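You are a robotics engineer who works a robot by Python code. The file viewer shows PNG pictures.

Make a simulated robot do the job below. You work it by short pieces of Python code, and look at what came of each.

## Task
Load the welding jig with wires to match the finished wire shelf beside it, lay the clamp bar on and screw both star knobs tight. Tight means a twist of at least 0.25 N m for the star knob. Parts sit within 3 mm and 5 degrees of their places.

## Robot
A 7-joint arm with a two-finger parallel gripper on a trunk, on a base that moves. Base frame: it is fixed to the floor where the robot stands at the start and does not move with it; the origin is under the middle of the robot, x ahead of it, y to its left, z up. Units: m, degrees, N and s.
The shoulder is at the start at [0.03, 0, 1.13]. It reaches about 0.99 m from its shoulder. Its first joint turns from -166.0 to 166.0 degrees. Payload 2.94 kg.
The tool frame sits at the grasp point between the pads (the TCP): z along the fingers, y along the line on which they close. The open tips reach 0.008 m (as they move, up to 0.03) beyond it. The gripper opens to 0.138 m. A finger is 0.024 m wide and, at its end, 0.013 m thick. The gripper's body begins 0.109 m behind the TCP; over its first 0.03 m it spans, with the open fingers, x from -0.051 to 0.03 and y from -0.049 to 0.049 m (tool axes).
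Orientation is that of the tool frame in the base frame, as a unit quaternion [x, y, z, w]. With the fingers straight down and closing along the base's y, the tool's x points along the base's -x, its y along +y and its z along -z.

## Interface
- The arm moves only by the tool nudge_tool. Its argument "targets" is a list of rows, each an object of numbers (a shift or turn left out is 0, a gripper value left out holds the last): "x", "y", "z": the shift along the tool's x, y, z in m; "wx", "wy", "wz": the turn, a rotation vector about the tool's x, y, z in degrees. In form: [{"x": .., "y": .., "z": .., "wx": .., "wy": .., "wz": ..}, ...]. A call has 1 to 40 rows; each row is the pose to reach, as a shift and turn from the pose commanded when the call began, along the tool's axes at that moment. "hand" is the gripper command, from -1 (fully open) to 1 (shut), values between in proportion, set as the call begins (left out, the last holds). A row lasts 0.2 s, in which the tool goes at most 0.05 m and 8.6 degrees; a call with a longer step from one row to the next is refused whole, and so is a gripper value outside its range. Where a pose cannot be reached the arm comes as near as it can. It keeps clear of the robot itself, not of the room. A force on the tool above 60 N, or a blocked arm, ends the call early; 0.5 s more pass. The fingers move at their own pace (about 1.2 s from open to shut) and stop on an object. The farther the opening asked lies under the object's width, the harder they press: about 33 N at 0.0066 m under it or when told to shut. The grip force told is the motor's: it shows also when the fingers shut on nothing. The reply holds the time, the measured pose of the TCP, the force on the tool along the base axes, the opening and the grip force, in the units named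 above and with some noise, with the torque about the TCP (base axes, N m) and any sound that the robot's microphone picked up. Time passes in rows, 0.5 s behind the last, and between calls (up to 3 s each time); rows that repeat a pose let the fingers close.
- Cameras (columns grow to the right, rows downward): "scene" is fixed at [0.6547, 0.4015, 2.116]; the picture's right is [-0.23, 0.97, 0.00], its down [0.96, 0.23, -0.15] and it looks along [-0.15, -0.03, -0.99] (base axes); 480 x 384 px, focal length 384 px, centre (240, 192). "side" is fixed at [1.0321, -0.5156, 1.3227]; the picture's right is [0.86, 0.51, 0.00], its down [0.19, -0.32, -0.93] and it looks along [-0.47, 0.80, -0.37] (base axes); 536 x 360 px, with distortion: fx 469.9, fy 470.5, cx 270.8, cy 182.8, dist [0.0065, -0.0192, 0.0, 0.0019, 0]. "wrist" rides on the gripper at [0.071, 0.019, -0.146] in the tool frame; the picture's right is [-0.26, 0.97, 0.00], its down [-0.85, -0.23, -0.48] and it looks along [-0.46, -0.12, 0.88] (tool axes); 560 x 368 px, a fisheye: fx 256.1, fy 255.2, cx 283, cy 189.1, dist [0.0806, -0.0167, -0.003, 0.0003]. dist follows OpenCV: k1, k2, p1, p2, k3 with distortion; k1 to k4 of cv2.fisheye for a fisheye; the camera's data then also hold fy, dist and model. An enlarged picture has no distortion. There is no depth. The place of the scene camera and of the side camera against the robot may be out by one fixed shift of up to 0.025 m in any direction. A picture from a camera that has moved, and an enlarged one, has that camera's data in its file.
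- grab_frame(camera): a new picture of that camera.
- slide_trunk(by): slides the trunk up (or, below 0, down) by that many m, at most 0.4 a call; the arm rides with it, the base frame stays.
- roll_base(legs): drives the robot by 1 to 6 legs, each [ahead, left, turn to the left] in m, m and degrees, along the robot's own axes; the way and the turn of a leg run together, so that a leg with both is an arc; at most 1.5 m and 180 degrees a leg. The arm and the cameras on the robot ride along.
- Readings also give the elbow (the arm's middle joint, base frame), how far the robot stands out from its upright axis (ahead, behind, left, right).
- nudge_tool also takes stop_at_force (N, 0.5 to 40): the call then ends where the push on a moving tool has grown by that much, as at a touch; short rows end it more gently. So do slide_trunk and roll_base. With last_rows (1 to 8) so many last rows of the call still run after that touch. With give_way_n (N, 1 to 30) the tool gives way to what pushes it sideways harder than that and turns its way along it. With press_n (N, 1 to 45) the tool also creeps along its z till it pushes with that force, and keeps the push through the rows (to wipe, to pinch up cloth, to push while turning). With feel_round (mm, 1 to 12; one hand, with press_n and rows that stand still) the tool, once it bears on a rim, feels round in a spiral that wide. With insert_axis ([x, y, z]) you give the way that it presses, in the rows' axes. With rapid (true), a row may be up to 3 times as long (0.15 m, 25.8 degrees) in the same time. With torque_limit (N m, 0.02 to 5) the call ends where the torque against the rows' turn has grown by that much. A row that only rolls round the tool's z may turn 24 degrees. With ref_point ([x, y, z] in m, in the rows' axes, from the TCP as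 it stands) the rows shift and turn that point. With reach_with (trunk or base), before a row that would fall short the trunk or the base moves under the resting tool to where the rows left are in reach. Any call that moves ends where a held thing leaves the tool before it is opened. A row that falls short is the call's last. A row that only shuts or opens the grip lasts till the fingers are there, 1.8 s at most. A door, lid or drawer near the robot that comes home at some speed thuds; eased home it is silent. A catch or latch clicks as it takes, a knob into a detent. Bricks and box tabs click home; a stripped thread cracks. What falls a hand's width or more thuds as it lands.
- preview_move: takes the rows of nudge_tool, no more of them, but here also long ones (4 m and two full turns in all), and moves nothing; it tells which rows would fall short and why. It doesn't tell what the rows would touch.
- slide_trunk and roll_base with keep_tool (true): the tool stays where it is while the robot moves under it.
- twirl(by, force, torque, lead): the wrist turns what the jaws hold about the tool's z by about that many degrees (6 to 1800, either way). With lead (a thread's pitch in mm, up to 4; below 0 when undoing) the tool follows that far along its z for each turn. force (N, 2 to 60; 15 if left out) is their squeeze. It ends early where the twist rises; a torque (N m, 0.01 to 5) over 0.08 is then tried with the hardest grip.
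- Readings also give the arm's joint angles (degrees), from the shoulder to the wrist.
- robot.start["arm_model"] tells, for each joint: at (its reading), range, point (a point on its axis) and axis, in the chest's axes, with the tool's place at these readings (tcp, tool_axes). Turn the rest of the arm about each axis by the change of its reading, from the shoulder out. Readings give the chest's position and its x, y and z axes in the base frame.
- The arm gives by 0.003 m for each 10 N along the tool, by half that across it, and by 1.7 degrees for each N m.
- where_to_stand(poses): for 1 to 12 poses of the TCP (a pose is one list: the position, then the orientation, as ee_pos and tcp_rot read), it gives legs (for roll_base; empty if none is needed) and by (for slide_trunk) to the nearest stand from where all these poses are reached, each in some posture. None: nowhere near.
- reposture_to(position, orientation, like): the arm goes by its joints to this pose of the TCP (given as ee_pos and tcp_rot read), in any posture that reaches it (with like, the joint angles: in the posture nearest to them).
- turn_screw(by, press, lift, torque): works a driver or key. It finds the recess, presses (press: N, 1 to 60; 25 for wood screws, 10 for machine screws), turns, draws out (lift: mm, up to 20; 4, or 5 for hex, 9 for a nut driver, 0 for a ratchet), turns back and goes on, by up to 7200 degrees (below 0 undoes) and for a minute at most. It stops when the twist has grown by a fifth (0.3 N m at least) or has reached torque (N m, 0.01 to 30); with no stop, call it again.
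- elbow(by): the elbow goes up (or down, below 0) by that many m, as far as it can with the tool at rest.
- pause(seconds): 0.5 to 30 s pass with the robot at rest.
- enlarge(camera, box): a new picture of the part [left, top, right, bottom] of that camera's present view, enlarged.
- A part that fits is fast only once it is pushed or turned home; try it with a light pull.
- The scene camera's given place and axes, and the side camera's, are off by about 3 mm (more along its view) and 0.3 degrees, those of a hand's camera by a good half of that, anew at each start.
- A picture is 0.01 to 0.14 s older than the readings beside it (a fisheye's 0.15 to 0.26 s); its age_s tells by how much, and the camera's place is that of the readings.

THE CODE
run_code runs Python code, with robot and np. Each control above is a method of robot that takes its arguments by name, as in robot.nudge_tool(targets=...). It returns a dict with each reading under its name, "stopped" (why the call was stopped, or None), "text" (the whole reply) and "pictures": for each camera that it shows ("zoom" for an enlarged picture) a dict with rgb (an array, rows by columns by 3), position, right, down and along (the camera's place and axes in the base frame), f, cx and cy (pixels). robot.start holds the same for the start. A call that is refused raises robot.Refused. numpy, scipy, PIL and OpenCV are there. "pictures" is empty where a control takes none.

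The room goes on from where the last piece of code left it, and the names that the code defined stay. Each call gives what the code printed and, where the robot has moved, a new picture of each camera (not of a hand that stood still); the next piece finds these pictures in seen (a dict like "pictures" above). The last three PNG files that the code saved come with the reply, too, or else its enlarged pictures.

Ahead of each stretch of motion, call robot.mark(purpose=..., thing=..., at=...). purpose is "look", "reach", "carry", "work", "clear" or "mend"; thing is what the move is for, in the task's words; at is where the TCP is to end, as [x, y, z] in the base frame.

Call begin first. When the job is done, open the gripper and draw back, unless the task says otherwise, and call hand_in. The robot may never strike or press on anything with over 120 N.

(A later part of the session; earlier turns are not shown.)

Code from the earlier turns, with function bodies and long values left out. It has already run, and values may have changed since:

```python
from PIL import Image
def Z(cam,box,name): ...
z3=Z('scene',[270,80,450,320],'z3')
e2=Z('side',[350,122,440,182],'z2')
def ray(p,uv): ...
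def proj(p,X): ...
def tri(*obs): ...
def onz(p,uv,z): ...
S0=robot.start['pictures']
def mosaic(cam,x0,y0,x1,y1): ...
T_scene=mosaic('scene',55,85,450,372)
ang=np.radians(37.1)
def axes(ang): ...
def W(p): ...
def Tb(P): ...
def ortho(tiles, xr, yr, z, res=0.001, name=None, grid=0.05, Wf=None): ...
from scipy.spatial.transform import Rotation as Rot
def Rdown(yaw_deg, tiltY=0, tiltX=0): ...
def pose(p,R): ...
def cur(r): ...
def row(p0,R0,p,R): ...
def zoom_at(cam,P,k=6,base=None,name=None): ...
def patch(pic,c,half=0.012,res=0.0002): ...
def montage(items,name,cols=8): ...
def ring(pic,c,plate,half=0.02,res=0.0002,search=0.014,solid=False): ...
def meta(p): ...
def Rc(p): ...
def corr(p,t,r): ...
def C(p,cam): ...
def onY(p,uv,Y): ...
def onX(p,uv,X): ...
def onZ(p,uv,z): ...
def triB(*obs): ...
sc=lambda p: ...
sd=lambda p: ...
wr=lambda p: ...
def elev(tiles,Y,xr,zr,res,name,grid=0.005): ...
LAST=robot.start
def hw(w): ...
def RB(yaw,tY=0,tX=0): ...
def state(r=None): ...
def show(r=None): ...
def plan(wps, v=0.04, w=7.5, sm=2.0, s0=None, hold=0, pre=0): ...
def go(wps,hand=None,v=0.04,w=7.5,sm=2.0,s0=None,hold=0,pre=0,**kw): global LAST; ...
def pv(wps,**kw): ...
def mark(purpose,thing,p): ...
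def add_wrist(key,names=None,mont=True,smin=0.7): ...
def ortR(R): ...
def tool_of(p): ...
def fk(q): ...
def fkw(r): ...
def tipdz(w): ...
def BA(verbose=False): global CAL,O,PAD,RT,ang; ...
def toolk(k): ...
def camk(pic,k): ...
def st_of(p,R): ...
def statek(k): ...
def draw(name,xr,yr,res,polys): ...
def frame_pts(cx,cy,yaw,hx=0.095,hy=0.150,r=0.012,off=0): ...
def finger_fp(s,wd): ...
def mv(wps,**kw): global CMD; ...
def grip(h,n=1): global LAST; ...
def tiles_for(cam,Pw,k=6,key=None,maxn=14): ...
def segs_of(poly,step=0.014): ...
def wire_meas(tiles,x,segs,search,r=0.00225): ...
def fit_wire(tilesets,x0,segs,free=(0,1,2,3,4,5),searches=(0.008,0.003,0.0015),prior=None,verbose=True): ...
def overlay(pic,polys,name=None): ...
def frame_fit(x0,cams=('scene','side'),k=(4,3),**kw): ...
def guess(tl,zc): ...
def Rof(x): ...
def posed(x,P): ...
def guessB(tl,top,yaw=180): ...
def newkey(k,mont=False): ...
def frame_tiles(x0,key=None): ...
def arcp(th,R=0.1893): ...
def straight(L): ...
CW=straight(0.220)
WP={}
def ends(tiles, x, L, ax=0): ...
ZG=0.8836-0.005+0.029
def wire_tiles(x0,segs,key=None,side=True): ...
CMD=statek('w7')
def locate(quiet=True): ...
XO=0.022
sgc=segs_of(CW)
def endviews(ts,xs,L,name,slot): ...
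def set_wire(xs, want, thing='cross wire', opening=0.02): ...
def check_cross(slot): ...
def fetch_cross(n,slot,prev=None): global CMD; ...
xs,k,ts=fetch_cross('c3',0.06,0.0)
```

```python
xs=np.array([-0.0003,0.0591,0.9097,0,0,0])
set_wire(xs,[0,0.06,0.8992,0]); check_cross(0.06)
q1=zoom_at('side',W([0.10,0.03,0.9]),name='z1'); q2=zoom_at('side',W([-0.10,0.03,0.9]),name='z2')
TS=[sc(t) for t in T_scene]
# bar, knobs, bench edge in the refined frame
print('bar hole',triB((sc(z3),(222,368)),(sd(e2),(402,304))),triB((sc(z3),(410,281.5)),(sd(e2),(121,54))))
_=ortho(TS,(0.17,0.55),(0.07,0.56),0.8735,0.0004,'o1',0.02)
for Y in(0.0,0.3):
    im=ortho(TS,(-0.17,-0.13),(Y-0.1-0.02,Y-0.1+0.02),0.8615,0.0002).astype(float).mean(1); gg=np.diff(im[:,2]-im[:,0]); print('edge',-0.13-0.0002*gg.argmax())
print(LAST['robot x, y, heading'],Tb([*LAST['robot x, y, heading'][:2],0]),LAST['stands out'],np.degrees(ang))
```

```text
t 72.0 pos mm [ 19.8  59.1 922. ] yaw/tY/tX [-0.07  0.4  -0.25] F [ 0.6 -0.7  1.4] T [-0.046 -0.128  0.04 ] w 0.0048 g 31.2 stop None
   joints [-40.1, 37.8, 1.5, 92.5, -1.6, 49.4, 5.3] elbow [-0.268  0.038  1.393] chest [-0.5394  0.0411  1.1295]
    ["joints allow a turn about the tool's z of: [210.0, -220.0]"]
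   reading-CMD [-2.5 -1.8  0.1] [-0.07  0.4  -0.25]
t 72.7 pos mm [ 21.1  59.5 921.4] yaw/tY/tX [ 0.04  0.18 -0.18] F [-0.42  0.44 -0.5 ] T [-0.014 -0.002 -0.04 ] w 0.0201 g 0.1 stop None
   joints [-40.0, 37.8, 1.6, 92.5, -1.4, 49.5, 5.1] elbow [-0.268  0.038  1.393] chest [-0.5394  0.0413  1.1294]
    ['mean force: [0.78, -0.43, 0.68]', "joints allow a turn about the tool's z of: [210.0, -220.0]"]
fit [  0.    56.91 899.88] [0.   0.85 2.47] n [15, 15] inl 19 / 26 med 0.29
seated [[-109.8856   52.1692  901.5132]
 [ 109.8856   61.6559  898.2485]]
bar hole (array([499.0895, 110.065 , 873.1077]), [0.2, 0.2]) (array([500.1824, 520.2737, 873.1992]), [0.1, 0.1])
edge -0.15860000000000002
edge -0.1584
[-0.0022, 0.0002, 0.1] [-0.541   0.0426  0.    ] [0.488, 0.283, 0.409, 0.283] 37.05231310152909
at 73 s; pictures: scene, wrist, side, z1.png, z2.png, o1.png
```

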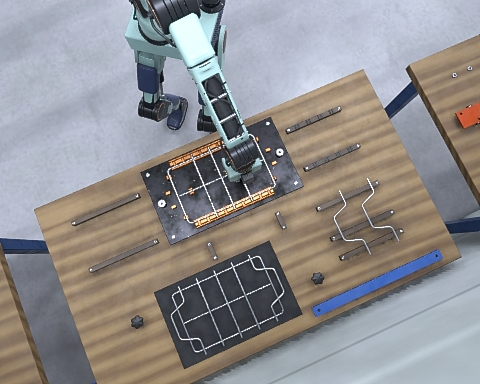

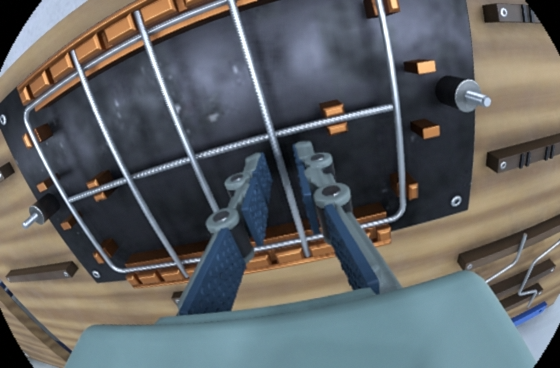

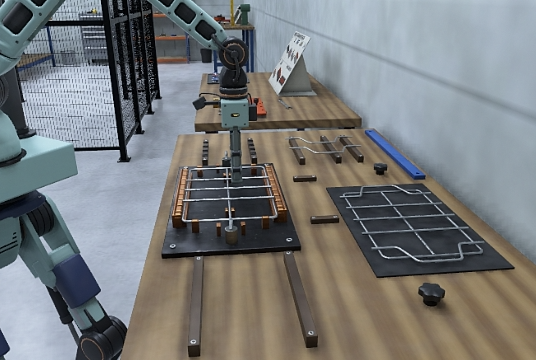

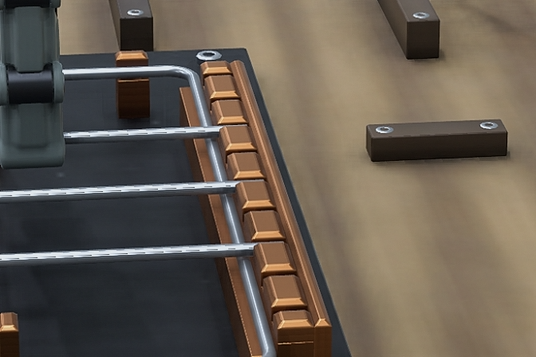

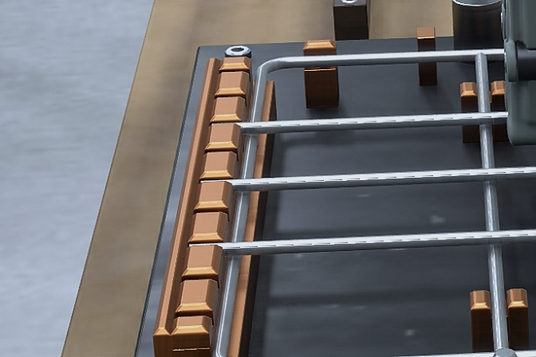

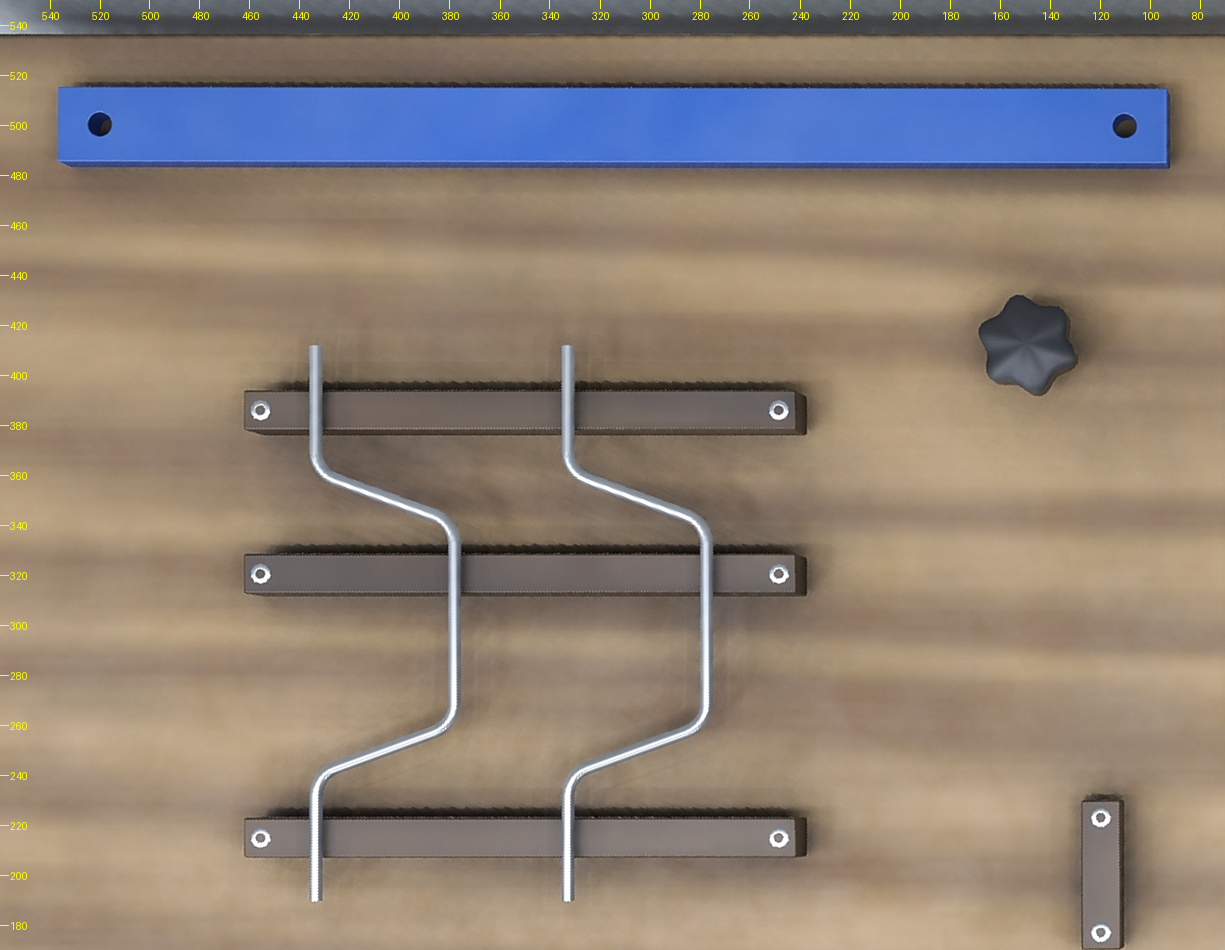

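```python
w0c=camk(S0['wrist'],'w0')
Image.fromarray(S0['wrist']['rgb'][100:290,170:330]).resize((640,760),Image.BICUBIC).save('o1.png')
for uv in[(265,124),(274,127),(236,158),(244,161)]: print(uv,onZ(w0c,uv,0.0))
for X,Y in[(0.25,0.55),(0.2,0.7),(0.1,0.85),(0.3,0.5),(0.33,0.45),(0.25,0.8),(0.38,0.35)]:
    r=robot.where_to_stand(poses=[pose([X,Y,0.89],Rdown(0))]); legs=r.get('legs')
    if legs is None: print(X,Y,None); continue
    dx=sum(l[0] for l in legs); dy=sum(l[1] for l in legs); h=sum(l[2] for l in legs); s=Tb([dx,dy,0])
    print(X,Y,'stand',s[:2],'head',h-37.05,'by',r['by'])
```

```text
(265, 124) [-0.1303 -0.5429  0.    ]
(274, 127) [-0.0847 -0.5279  0.    ]
(236, 158) [-0.1449 -0.7876  0.    ]
(244, 161) [-0.1005 -0.7758  0.    ]
0.25 0.55 stand [-0.2987  0.2354] head -7.049999999999997 by 0.0
0.2 0.7 stand [-0.4173  0.7007] head -37.05 by 0.0
0.1 0.85 stand [-0.4173  0.7007] head -37.05 by 0.0
0.3 0.5 stand [-0.2987  0.2354] head -7.049999999999997 by 0.0
0.33 0.45 stand [-0.2987  0.2354] head -7.049999999999997 by 0.0
0.25 0.8 stand [-0.3867  0.8656] head -37.05 by 0.0
0.38 0.35 stand [-0.2987  0.2354] head -7.049999999999997 by 0.0
at 73 s; pictures: scene, wrist, side, o1.png
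```

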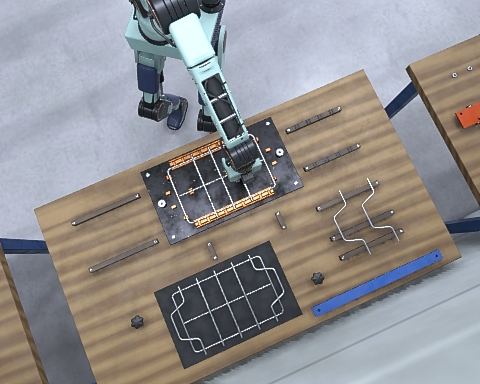

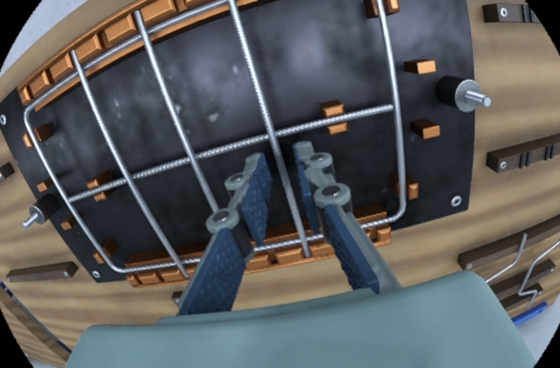

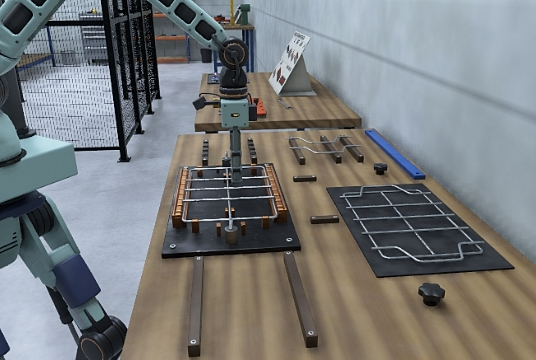

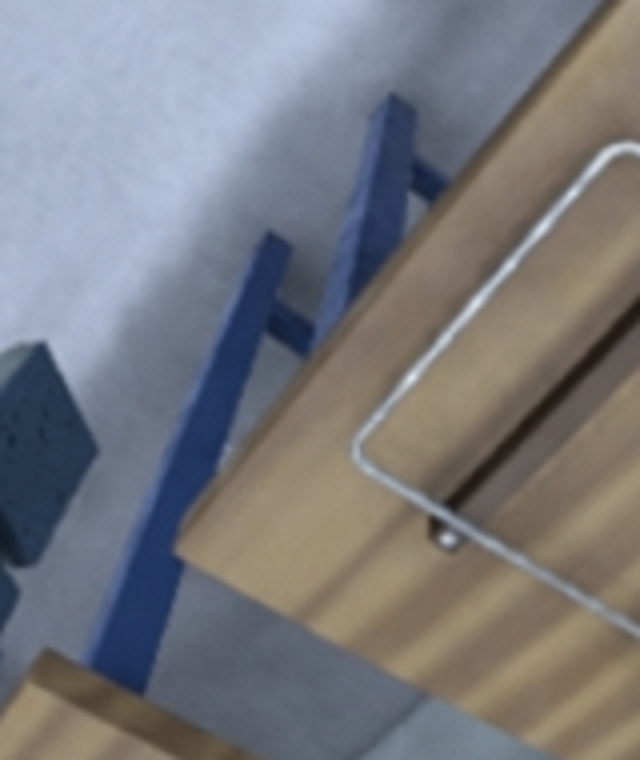

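```python
k,s=locate(); CMD=s
wp=[[CMD[0],CMD[1],0.965,0,0,0,0.025],[0.12,0.16,0.985,0]]
pv(wp,s0=CMD.copy())
mark('clear','cross wire',wp[-1]); mv(wp)
def base_state(r=None):
    r=r or LAST; x,y,h=r['robot x, y, heading']; b_=Tb([x,y,0]); return np.array([b_[0],b_[1],h-np.degrees(ang)])
b0=base_state(); print(b0)
turn=-b0[2]; dB=np.array([-0.38,0.24])-b0[:2]
th=np.radians(b0[2]+turn/2); leg=np.array([[np.cos(th),np.sin(th)],[-np.sin(th),np.cos(th)]])@dB/np.sinc(turn/360)
print(leg,turn)
mark('reach','handle wire',wp[-1])
LAST=robot.roll_base(legs=[[float(leg[0]),float(leg[1]),float(turn)]],keep_tool=True); show(); print(base_state(),LAST['stands out'])
```

```text
w14 ['P+1-1', 'P+1+1', 'W1', 'H5'] cost 1.8 true [ 22.4  61.1 920.2] [0.02 0.1  0.04] true-CMD [ 0.1  0.2 -1.7]
8 rows: every row is in reach
t 74.7 pos mm [117.4 159.7 987.1] yaw/tY/tX [ 0.04  0.04 -0.25] F [-1.44  0.08  0.4 ] T [0. 0. 0.] w 0.0201 g 0.0 stop None
   joints [-48.2, 51.4, 2.5, 55.7, -2.3, 72.9, 13.4] elbow [-0.217  0.082  1.329] chest [-0.5391  0.0413  1.1294]
    ["joints allow a turn about the tool's z of: [170.0, -200.0]"]
   reading-CMD [-2.6 -0.3  2.1] [ 0.04  0.04 -0.25]
[ -0.541    0.0426 -36.9523]
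[0.0917 0.2424] 36.952313101529086
t 80.4 pos mm [118.6 165.  986.3] yaw/tY/tX [ 0.61  0.29 -0.22] F [ 0.06  0.58 -0.3 ] T [-0.012 -0.016  0.01 ] w 0.0201 g 0.0 stop None
   joints [-1.3, 23.8, -13.1, 104.7, 6.5, 51.9, -15.0] elbow [-0.168  0.234  1.448] chest [-0.3771  0.2398  1.1298]
[-0.3768  0.2428  0.5477] [0.546, 0.283, 0.283, 0.283]
at 80 s; pictures: scene, wrist, side, 529_zoom.png, 530_zoom.png, 531_zoom.png
```

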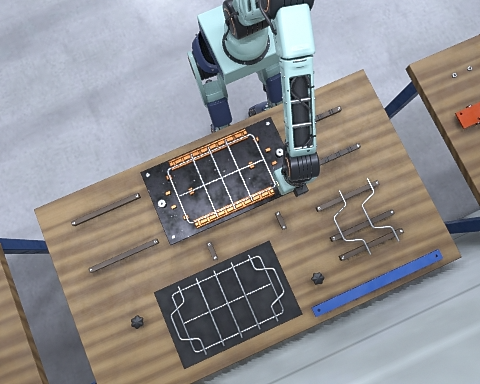

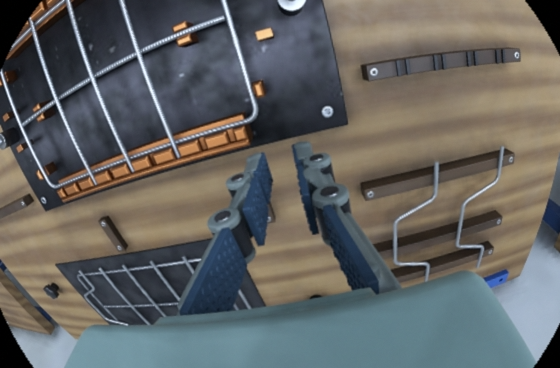

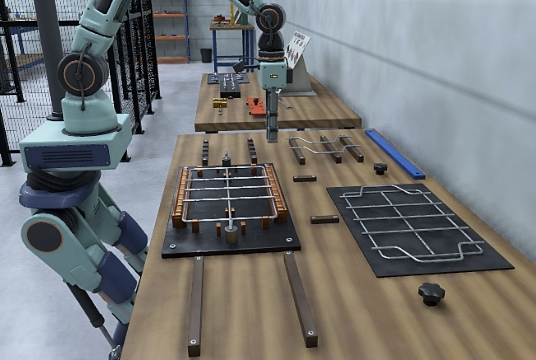

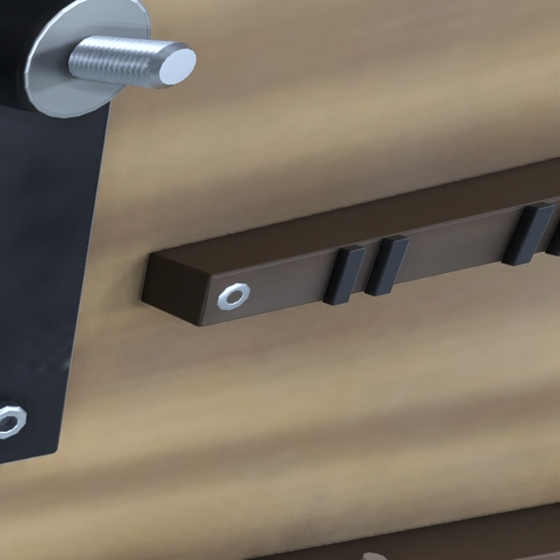

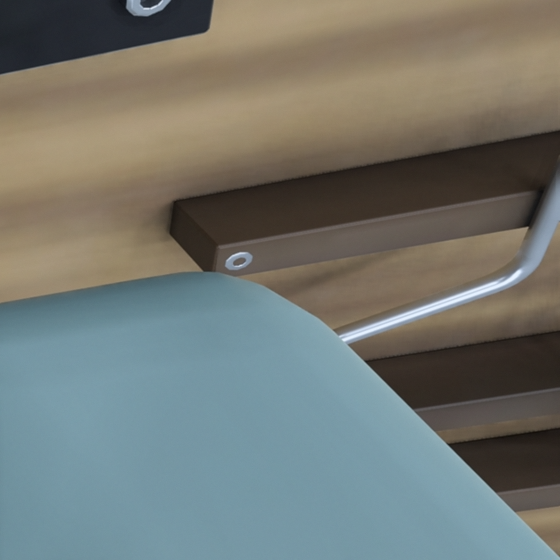

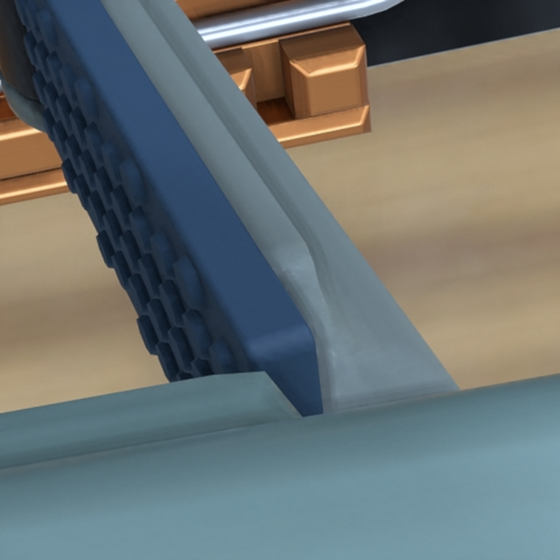

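```python
HP=np.array([[-0.110,0.055,0],[-0.060,0.055,0],[-0.040,0,0],[0.040,0,0],[0.060,0.055,0],[0.110,0.055,0]])
def shrink(a_,b_,da,db):
    u=(b_-a_)/np.linalg.norm(b_-a_); return [a_+u*da,b_-u*db]
sgh=[]
for i in range(5): sgh+=segs_of(shrink(HP[i],HP[i+1],0 if i==0 else 0.009,0 if i==4 else 0.009),0.011)
tside=tiles_for('side',W([[x,y,0.884] for x in(0.19,0.25,0.3,0.35,0.41) for y in(0.275,0.43)]),k=6)
HW={}
for n,y in[('h1',0.2752),('h2',0.3755)]:
    HW[n]=fit_wire([TS,tside],[0.300,y,0.8837,0,0,0],sgh,free=(0,1,2,5),searches=(0.002,0.0015))
    x=HW[n].copy(); x[:3]=posed(x,[0,0.055,0]); print('ends',ends(TS,x,0.22)*1000)
xr,yr=(0.18,0.42),(0.26,0.44)
_=ortho(TS,xr,yr,0.8837,0.00025,'o1',0.02); draw('o1',xr,yr,0.00025,[(posed(HW[n],HP),(255,0,0)) for n in HW])
k,s=locate(); CMD=s
g=HW['h1']; HO=-0.004; ZH=0.8837-0.0045+0.029
wp=[[g[0]+HO,g[1],0.945,0],[g[0]+HO,g[1],0.922,0,0,0,0.02]]
mark('reach','handle wire',[g[0]+HO,g[1],ZH]); mv(wp,hold=1)
k,s=locate()
q2=Z('wrist',[215,115,355,255],'z2')
```

```text
fit [300.47 275.01 883.79] [0.   0.   0.03] n [16, 17] inl 31 / 33 med 0.07
ends [-110.4  110.2]
fit [300.52 374.98 883.64] [0.   0.   0.09] n [17, 17] inl 34 / 34 med 0.15
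ends [-110.5  110.2]
w15 ['P+1-1', 'P+1+1', 'F0', 'W1', 'H0', 'H2', 'H4', 'H5', 'S2', 'S3'] cost 1.2 true [119.8 165.9 986.7] [ 0.65  0.23 -0.09] true-CMD [-0.2  5.9  1.7]
t 82.6 pos mm [297.5 274.  921.8] yaw/tY/tX [ 0.03 -0.15 -0.07] F [-0.02 -0.86  0.9 ] T [ 0.032 -0.024 -0.03 ] w 0.0201 g 0.1 stop None
   joints [-7.4, 55.1, -9.5, 60.1, 8.5, 65.5, -1.3] elbow [-0.034  0.279  1.31 ] chest [-0.3769  0.2399  1.1298]
    ["joints allow a turn about the tool's z of: [190.0, -190.0]"]
   reading-CMD [ 1.1 -1.  -0.2] [ 0.03 -0.15 -0.07]
w16 ['H0', 'H1', 'H2', 'H5', 'S0', 'S1'] cost 1.3 true [298.  274.6 923.6] [ 0.15 -0.11 -0.03] true-CMD [ 1.6 -0.4  1.6]
z2 (560, 560, 3) {'position': array([0.4594, 0.6627, 1.0677]), 'right': array([-0.3735,  0.9277, -0.0015]), 'down': array([0.8154, 0.3291, 0.4762]), 'along': array([ 0.4422,  0.1767, -0.8794]), 'f': 980.6, 'cx': 271.6, 'cy': 296.9, 'age_s': 0.243}
at 83 s; pictures: scene, wrist, side, o1.png, z2.png
```

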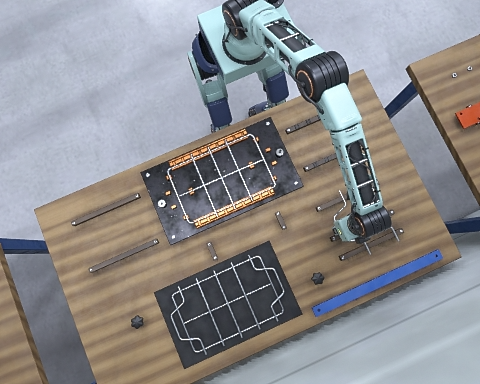

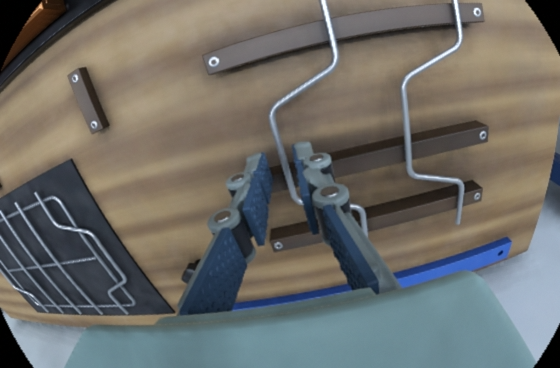

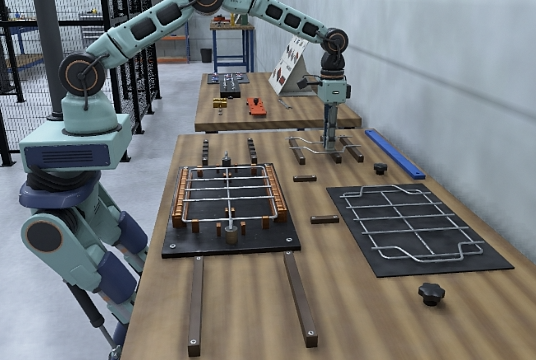

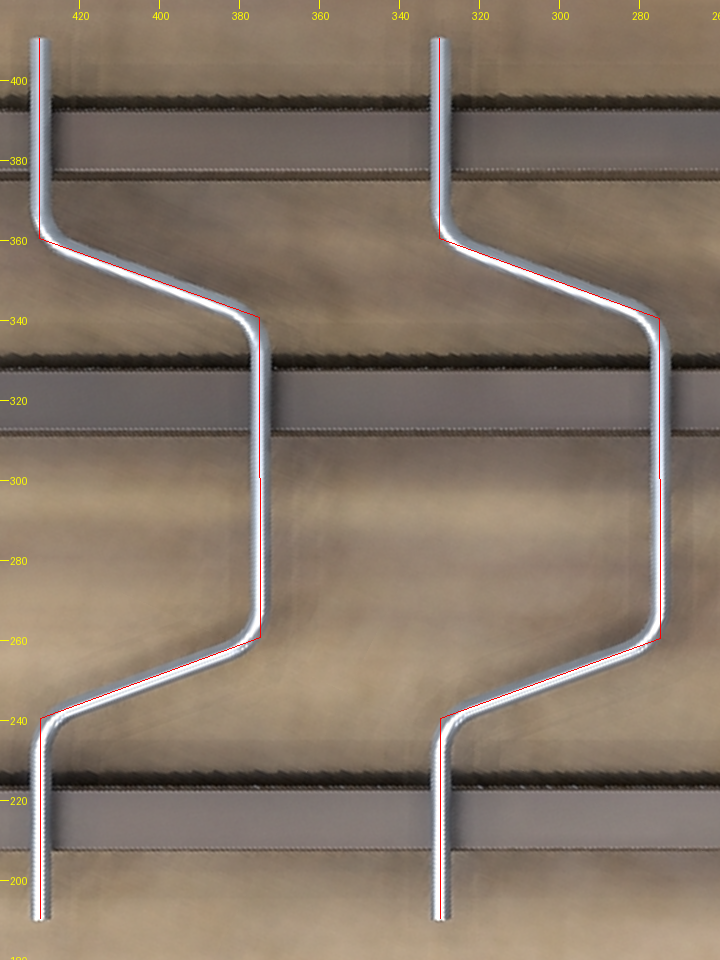

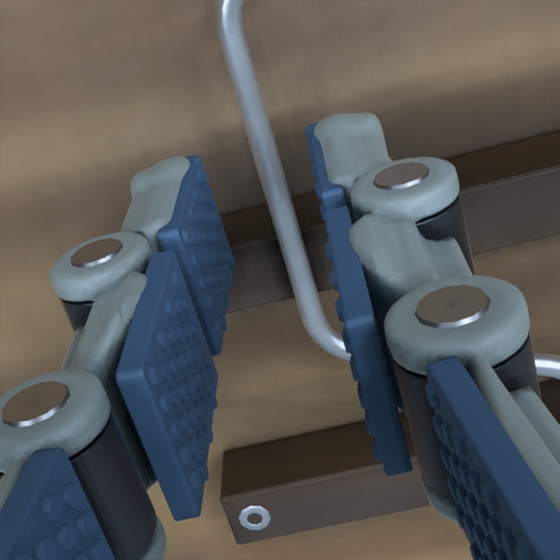

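```python
CMD=s
mark('reach','handle wire',[g[0]+HO,g[1],ZH])
mv([[g[0]+HO,g[1],ZH,0]],v=0.010,sm=1.5)
grip(1.0)
dz=ZH-0.8837
wp=[[g[0]+HO,g[1],0.962,0,0,0,0.025],[HO,-0.174,0.964,0],[HO,-0.174,0.9105+dz,0,0,0,0.018]]
mark('carry','handle wire',[HO,-0.175,0.8985+dz]); mv(wp,hold=1)
k,s=locate()
def handle_fit(x0,k=None,free=(0,1,2,3,4,5)):
    Pw=W(posed(x0,[a_ for a_,b_ in sgh]+[sgh[-1][1]]))
    ts=[tiles_for('scene',Pw,k=6),tiles_for('side',Pw,k=6)]+([tiles_for('wrist',Pw,k=5,key=k)] if k else [])
    x=fit_wire(ts[:2],x0,sgh,free=free,searches=(0.004,0.002,0.0015),prior=[.003,.003,.003,3,1,1]); print(np.round(posed(x,HP)*1000,1))
    if k: x2=fit_wire(ts,x,sgh,free=free,searches=(0.003,0.002,0.0015),prior=[.003,.003,.003,3,1,1])
    xl=x.copy(); xl[:3]=posed(x,[0,0.055,0]); endviews(ts,xl,0.22,'o1',0)
    return x,ts
xh,ts=handle_fit(np.array([s[0]-HO,s[1],s[2]-dz,0,0,0]),k)
q1=zoom_at('side',W([0,-0.16,0.91]),k=4,name='z1'); q2=Z('wrist',[150,20,400,270],'z2')
```

```text
t 83.7 pos mm [295.3 273.9 907.4] yaw/tY/tX [ 0.03 -0.04 -0.11] F [ 0.64  0.02 -0.8 ] T [0.016 0.038 0.02 ] w 0.0201 g 0.1 stop None
   joints [-7.4, 55.6, -9.3, 61.5, 8.5, 63.4, -1.4] elbow [-0.033  0.276  1.304] chest [-0.377   0.2399  1.1298]
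    ["joints allow a turn about the tool's z of: [190.0, -190.0]"]
   reading-CMD [-1.1 -1.1 -0.8] [ 0.03 -0.04 -0.11]
t 84.5 pos mm [295.2 274.1 906.9] yaw/tY/tX [-0.47  0.11 -0.04] F [-0.04  0.78  0.4 ] T [ 0.002 -0.014  0.02 ] w 0.005 g 30.8 stop None
   joints [-7.5, 55.7, -9.4, 61.6, 8.6, 63.3, -1.0] elbow [-0.033  0.276  1.304] chest [-0.3769  0.2399  1.1298]
    ['mean force: [-0.04, -0.26, -0.06]', "joints allow a turn about the tool's z of: [190.0, -190.0]"]
t 88.8 pos mm [  -8.3 -172.6  933.1] yaw/tY/tX [-0.47  0.    0.  ] F [-0.14 -0.02 -1.1 ] T [-0.042 -0.006  0.01 ] w 0.005 g 30.6 stop None
   joints [40.5, 37.2, -14.5, 92.8, 11.2, 51.4, -58.4] elbow [-0.164  0.074  1.397] chest [-0.3769  0.2399  1.1294]
    ["joints allow a turn about the tool's z of: [260.0, -160.0]"]
   reading-CMD [-4.3  1.4 -1.9] [-0.47  0.    0.  ]
w17 ['P-1-1', 'P+1-1', 'F1', 'F2', 'F3'] cost 4.4 true [  -6.7 -173.2  935.5] [-0.29 -0.01  0.  ] true-CMD [-2.7  0.8  0.5]
fit [  -2.15 -173.5   908.85] [ 0.23  0.2  -0.98] n [17, 17] inl 21 / 29 med 0.12
[[-111.2 -116.6  909.4]
 [ -61.2 -117.5  909.3]
 [ -42.1 -172.8  909. ]
 [  37.8 -174.2  908.7]
 [  58.8 -119.5  908.9]
 [ 108.8 -120.4  908.7]]
fit [  -2.11 -173.29  908.75] [ 0.27  0.21 -0.91] n [17, 17, 16] inl 28 / 44 med 0.2
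z2 (560, 560, 3) {'position': array([0.4837, 0.1223, 1.0784]), 'right': array([-0.3658,  0.9307, -0.0013]), 'down': array([0.8177, 0.3219, 0.4772]), 'along': array([ 0.4445,  0.1734, -0.8788]), 'f': 468.1, 'cx': 300.8, 'cy': 389.6, 'age_s': 0.24}
at 89 s; pictures: scene, wrist, side, o1.png, z1.png, z2.png
```

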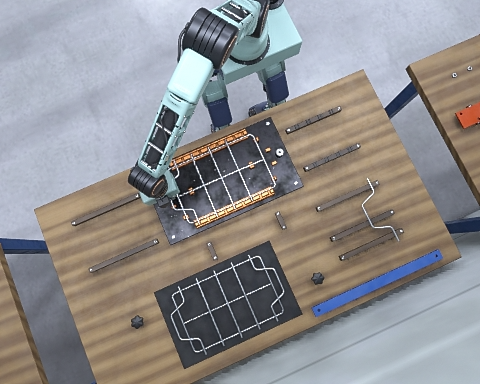

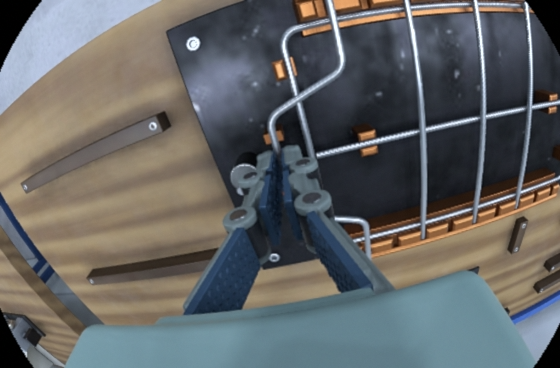

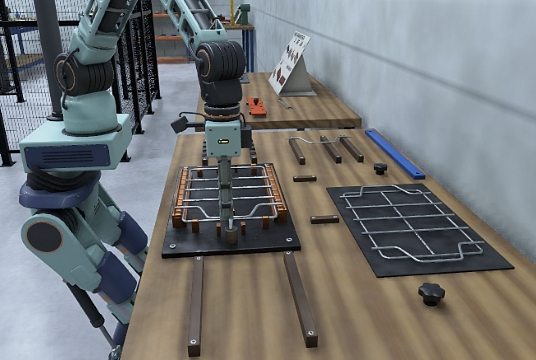

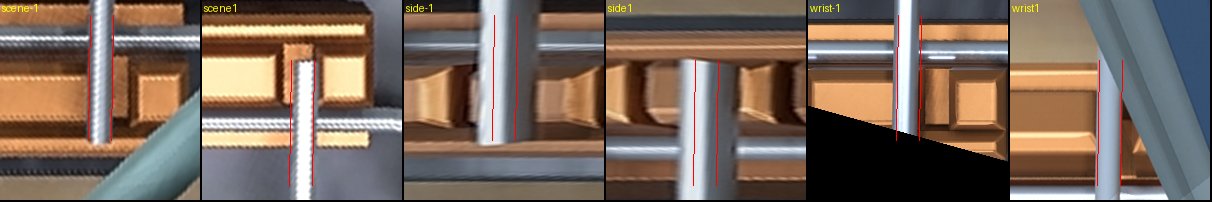

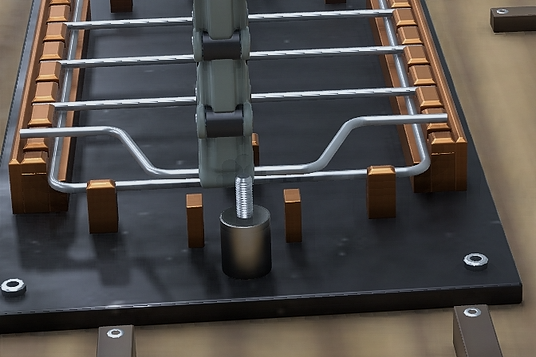

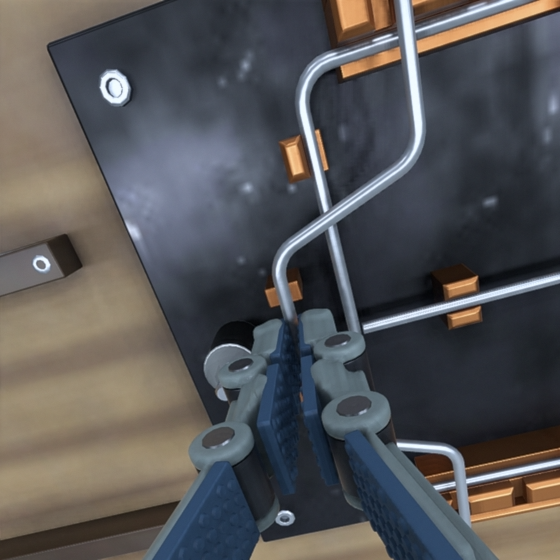

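```python
CMD=s; xs=xh.copy(); xs[0]=-0.0023; xs[1]=-0.1737; xs[5]=-1.0
set_wire(xs,[0,-0.175,0.8990,0],'handle wire',opening=0.0085)
xh1,ts=handle_fit(np.array([0,-0.175,0.8985,0,0,0]))
q1=zoom_at('side',W([0,-0.16,0.90]),k=4,name='z1'); q2=Z('wrist',[150,20,400,270],'z2')
```

```text
t 90.2 pos mm [  -4.9 -174.6  922.1] yaw/tY/tX [ 0.76 -0.04 -0.11] F [-0.  -0.5  0.5] T [-0.01 -0.03 -0.02] w 0.005 g 30.8 stop None
   joints [40.8, 38.4, -14.0, 92.4, 11.2, 50.5, -59.5] elbow [-0.163  0.072  1.39 ] chest [-0.377   0.2399  1.1294]
    ["joints allow a turn about the tool's z of: [270.0, -160.0]"]
   reading-CMD [-0.5  0.  -3.5] [ 0.05 -0.03 -0.11]
t 91.1 pos mm [  -4.9 -174.7  922. ] yaw/tY/tX [ 0.76 -0.04 -0.11] F [ 0.66  0.38 -0.4 ] T [ 0.008 -0.006 -0.02 ] w 0.0078 g 0.1 stop None
   joints [40.8, 38.4, -14.0, 92.4, 11.2, 50.5, -59.5] elbow [-0.163  0.072  1.39 ] chest [-0.377   0.2399  1.1294]
    ['mean force: [-0.03, 0.35, -0.02]', "joints allow a turn about the tool's z of: [270.0, -160.0]"]
fit [   0.29 -175.14  903.21] [-4.65 -0.04  0.13] n [17, 17] inl 18 / 29 med 0.11
[[-109.8 -120.6  898.7]
 [ -59.8 -120.5  898.7]
 [ -39.7 -175.2  903.2]
 [  40.3 -175.1  903.2]
 [  60.2 -120.2  898.8]
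 [ 110.2 -120.1  898.8]]
z2 (560, 560, 3) {'position': array([0.4875, 0.1205, 1.0697]), 'right': array([-0.3831,  0.9237, -0.0018]), 'down': array([0.8117, 0.3377, 0.4764]), 'along': array([ 0.4406,  0.1811, -0.8792]), 'f': 468.1, 'cx': 300.8, 'cy': 389.6, 'age_s': 0.251}
at 91 s; pictures: scene, wrist, side, o1.png, z1.png, z2.png
```

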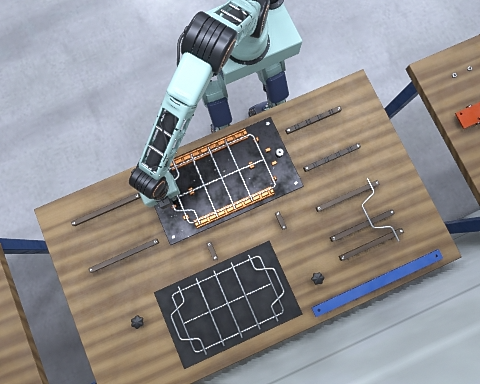

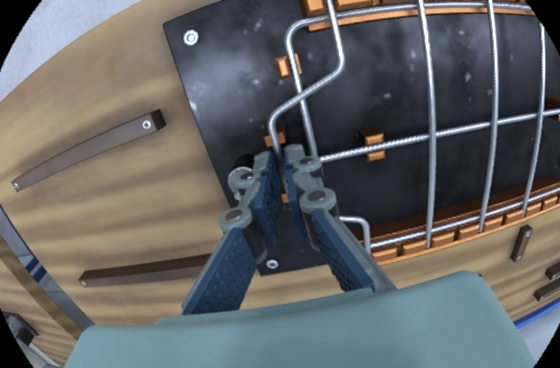

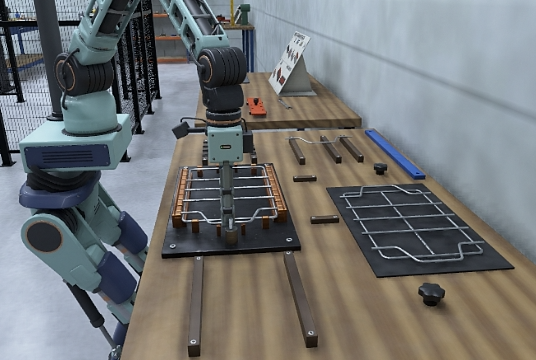

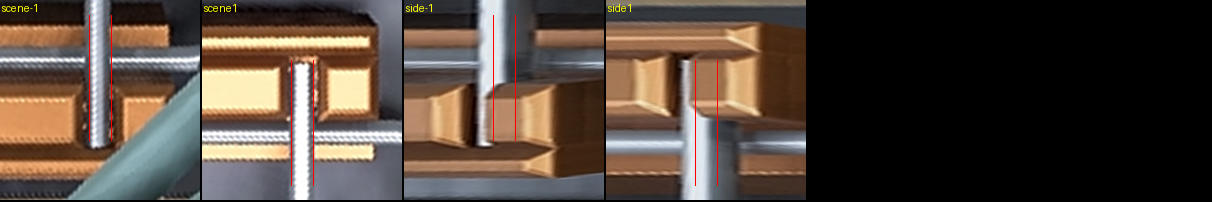

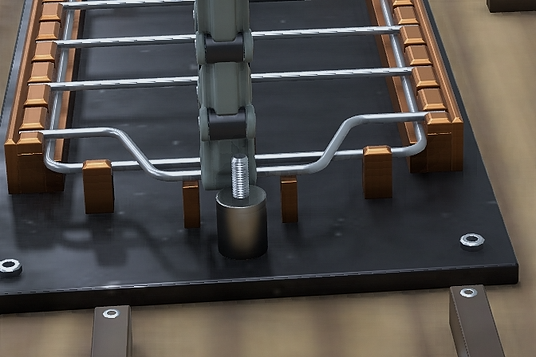

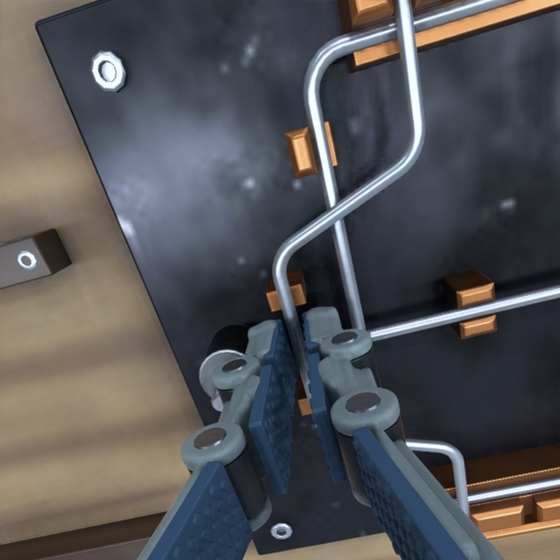

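```python
mark('clear','handle wire',[CMD[0],CMD[1],0.958])
mv([[CMD[0],CMD[1]+0.001,0.958,CMD[3]]],v=0.02,sm=1.5)
g=HW['h2']
wp=[[g[0]+HO,g[1],0.962,0],[g[0]+HO,g[1],0.922,0,0,0,0.02]]
mark('reach','handle wire',[g[0]+HO,g[1],ZH]); mv(wp,hand=hw(0.02),hold=1)
k,s=locate()
xh1,ts=handle_fit(np.array([0,-0.175,0.8985,0,0,0]))
q1=zoom_at('side',W([0,-0.16,0.90]),k=5,name='z1')
_=overlay(sd(q1),[(posed([0,-0.175,0.8985,0,0,0],HP),(255,0,0))],'z1')
for yw_ in(180,-180):
    wp=[[g[0]+HO,g[1],0.965,0,0,0,0.025],[-HO,0.174,0.965,yw_],[-HO,0.174,0.92,yw_,0,0,0.018]]
    s0=s.copy(); rows,path=plan(wp,s0=s0); print(yw_,len(rows),robot.preview_move(targets=rows[:40])['text'])
```

```text
t 92.2 pos mm [  -6.  -172.6  955.7] yaw/tY/tX [ 0.76 -0.04 -0.11] F [0.68 0.74 0.5 ] T [ 0.026 -0.032  0.   ] w 0.0078 g 0.1 stop None
   joints [40.4, 35.3, -14.5, 91.5, 10.2, 54.4, -58.7] elbow [-0.173  0.083  1.402] chest [-0.3769  0.24    1.1294]
    ["joints allow a turn about the tool's z of: [260.0, -160.0]"]
   reading-CMD [-1.5  1.  -2.3] [ 0.05 -0.04 -0.11]
t 96.5 pos mm [295.4 375.4 920.7] yaw/tY/tX [ 0.14 -0.07  0.14] F [ 0.18  0.74 -1.4 ] T [-0.034  0.038 -0.02 ] w 0.02 g 0.1 stop None
   joints [-15.4, 57.3, -8.3, 55.9, 7.8, 67.2, 8.0] elbow [-0.035  0.322  1.293] chest [-0.3772  0.2395  1.129 ]
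    ["joints allow a turn about the tool's z of: [180.0, -200.0]"]
   reading-CMD [-1.1  0.4 -1.3] [ 0.14 -0.07  0.14]
w18 ['H0', 'H1', 'H2', 'H3', 'H4', 'H5', 'S0'] cost 4.9 true [295.8 376.5 923.8] [ 0.27 -0.08  0.15] true-CMD [-0.7  1.5  1.8]
fit [   0.58 -174.77  902.98] [-4.61  0.05  0.35] n [17, 17] inl 27 / 34 med 0.15
[[-109.8 -120.6  898.7]
 [ -59.8 -120.3  898.6]
 [ -39.4 -175.   903. ]
 [  40.6 -174.5  902.9]
 [  60.2 -119.6  898.5]
 [ 110.2 -119.3  898.5]]
180 31 every row is in reach
-180 31 every row is in reach
at 97 s; pictures: scene, wrist, side, o1.png, z1.png
```

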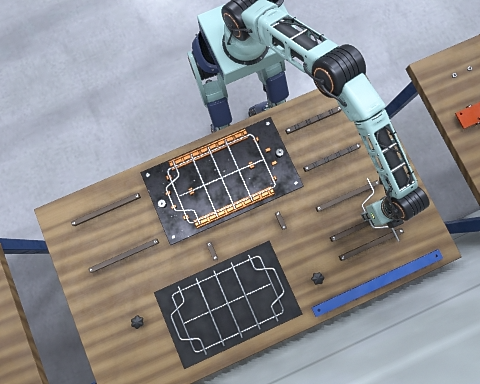

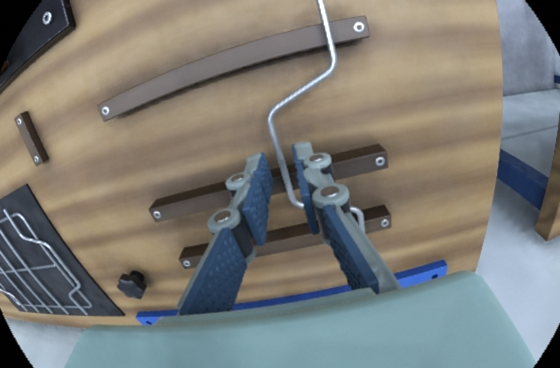

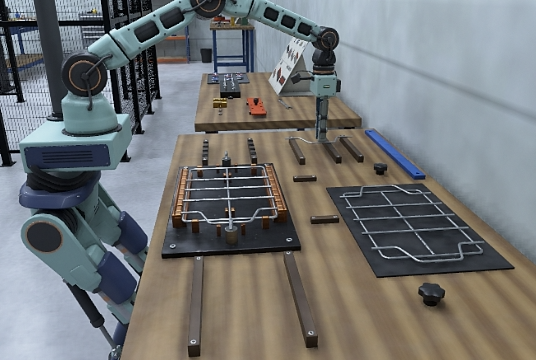

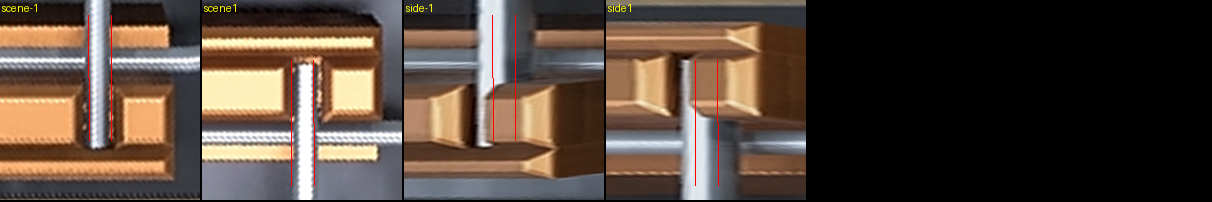

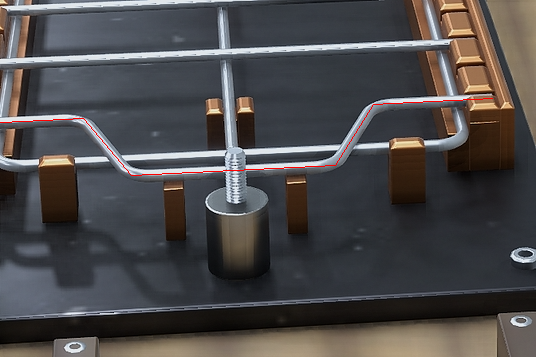

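```python
CMD=s
mark('reach','handle wire',[g[0]+HO,g[1],ZH])
mv([[g[0]+HO,g[1],ZH,0]],v=0.010,sm=1.5)
grip(1.0)
wp=[[g[0]+HO,g[1],0.965,0,0,0,0.025],[-HO,0.174,0.965,-180],[-HO,0.174,0.9105+dz,-180,0,0,0.018]]
mark('carry','handle wire',[-HO,0.175,0.8985+dz]); mv(wp,hold=1,w=8.0)
k,s=locate()
xh,ts=handle_fit(np.array([s[0]+HO,s[1],s[2]-dz-0.001,0,0,180]),k)
q1=zoom_at('side',W([0,0.16,0.91]),k=4,name='z1'); q2=Z('wrist',[150,20,400,270],'z2')
```

```text
t 97.5 pos mm [295.4 373.1 904.4] yaw/tY/tX [-0.07  0.51 -0.29] F [-0.18  0.26  0.9 ] T [ 0.028  0.004 -0.02 ] w 0.02 g 0.1 stop None
   joints [-15.6, 58.0, -8.5, 57.2, 7.5, 65.0, 8.3] elbow [-0.038  0.324  1.292] chest [-0.3773  0.2394  1.129 ]
    ["joints allow a turn about the tool's z of: [180.0, -200.0]"]
   reading-CMD [-1.1 -1.9 -3.8] [-0.07  0.51 -0.29]
t 98.3 pos mm [295.5 373.2 904.4] yaw/tY/tX [-0.07  0.51 -0.29] F [0.7 0.1 0.1] T [-0.022  0.004  0.01 ] w 0.0045 g 31.2 stop None
   joints [-15.6, 57.9, -8.6, 57.3, 7.5, 64.9, 8.3] elbow [-0.036  0.324  1.291] chest [-0.3772  0.2395  1.129 ]
    ['mean force: [-0.1, 0.15, 0.01]', "joints allow a turn about the tool's z of: [180.0, -200.0]"]
t 104.5 pos mm [  0.9 175.  931.2] yaw/tY/tX [179.93   0.29  -0.22] F [ 0.02 -0.64 -0.2 ] T [-0.004 -0.022 -0.01 ] w 0.0045 g 30.9 stop None
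   joints [-38.6, 23.9, -56.0, 130.3, 31.4, 39.8, 140.4] elbow [-0.203  0.32   1.452] chest [-0.3774  0.2392  1.1305]
    ["joints allow a turn about the tool's z of: [60.0, -360.0]"]
   reading-CMD [-3.1  1.  -3.8] [-0.07  0.29 -0.22]
w19 ['P-1+1', 'P+1+1', 'W0', 'W1', 'W2', 'W3'] cost 1.8 true [  1.1 175.4 931.9] [-180.01    0.29   -0.33] true-CMD [-2.9  1.4 -3.1]
fit [ -3.03 175.32 910.65] [ -0.86   0.04 179.25] n [17, 17] inl 23 / 28 med 0.2
[[ 106.2  118.9  909.9]
 [  56.2  119.5  909.9]
 [  37.   174.8  910.7]
 [ -43.   175.8  910.6]
 [ -63.7  121.1  909.8]
 [-113.7  121.8  909.8]]
fit [ -3.17 175.42 910.67] [ -0.84   0.09 179.16] n [17, 17, 15] inl 32 / 42 med 0.23
z2 (560, 560, 3) {'position': array([0.418 , 0.4595, 1.0788]), 'right': array([ 0.3718, -0.9283,  0.0027]), 'down': array([-0.8195, -0.3268,  0.471 ]), 'along': array([-0.4363, -0.1773, -0.8822]), 'f': 468.1, 'cx': 300.8, 'cy': 389.6, 'age_s': 0.251}
at 105 s; pictures: scene, wrist, side, o1.png, z1.png, z2.png
```

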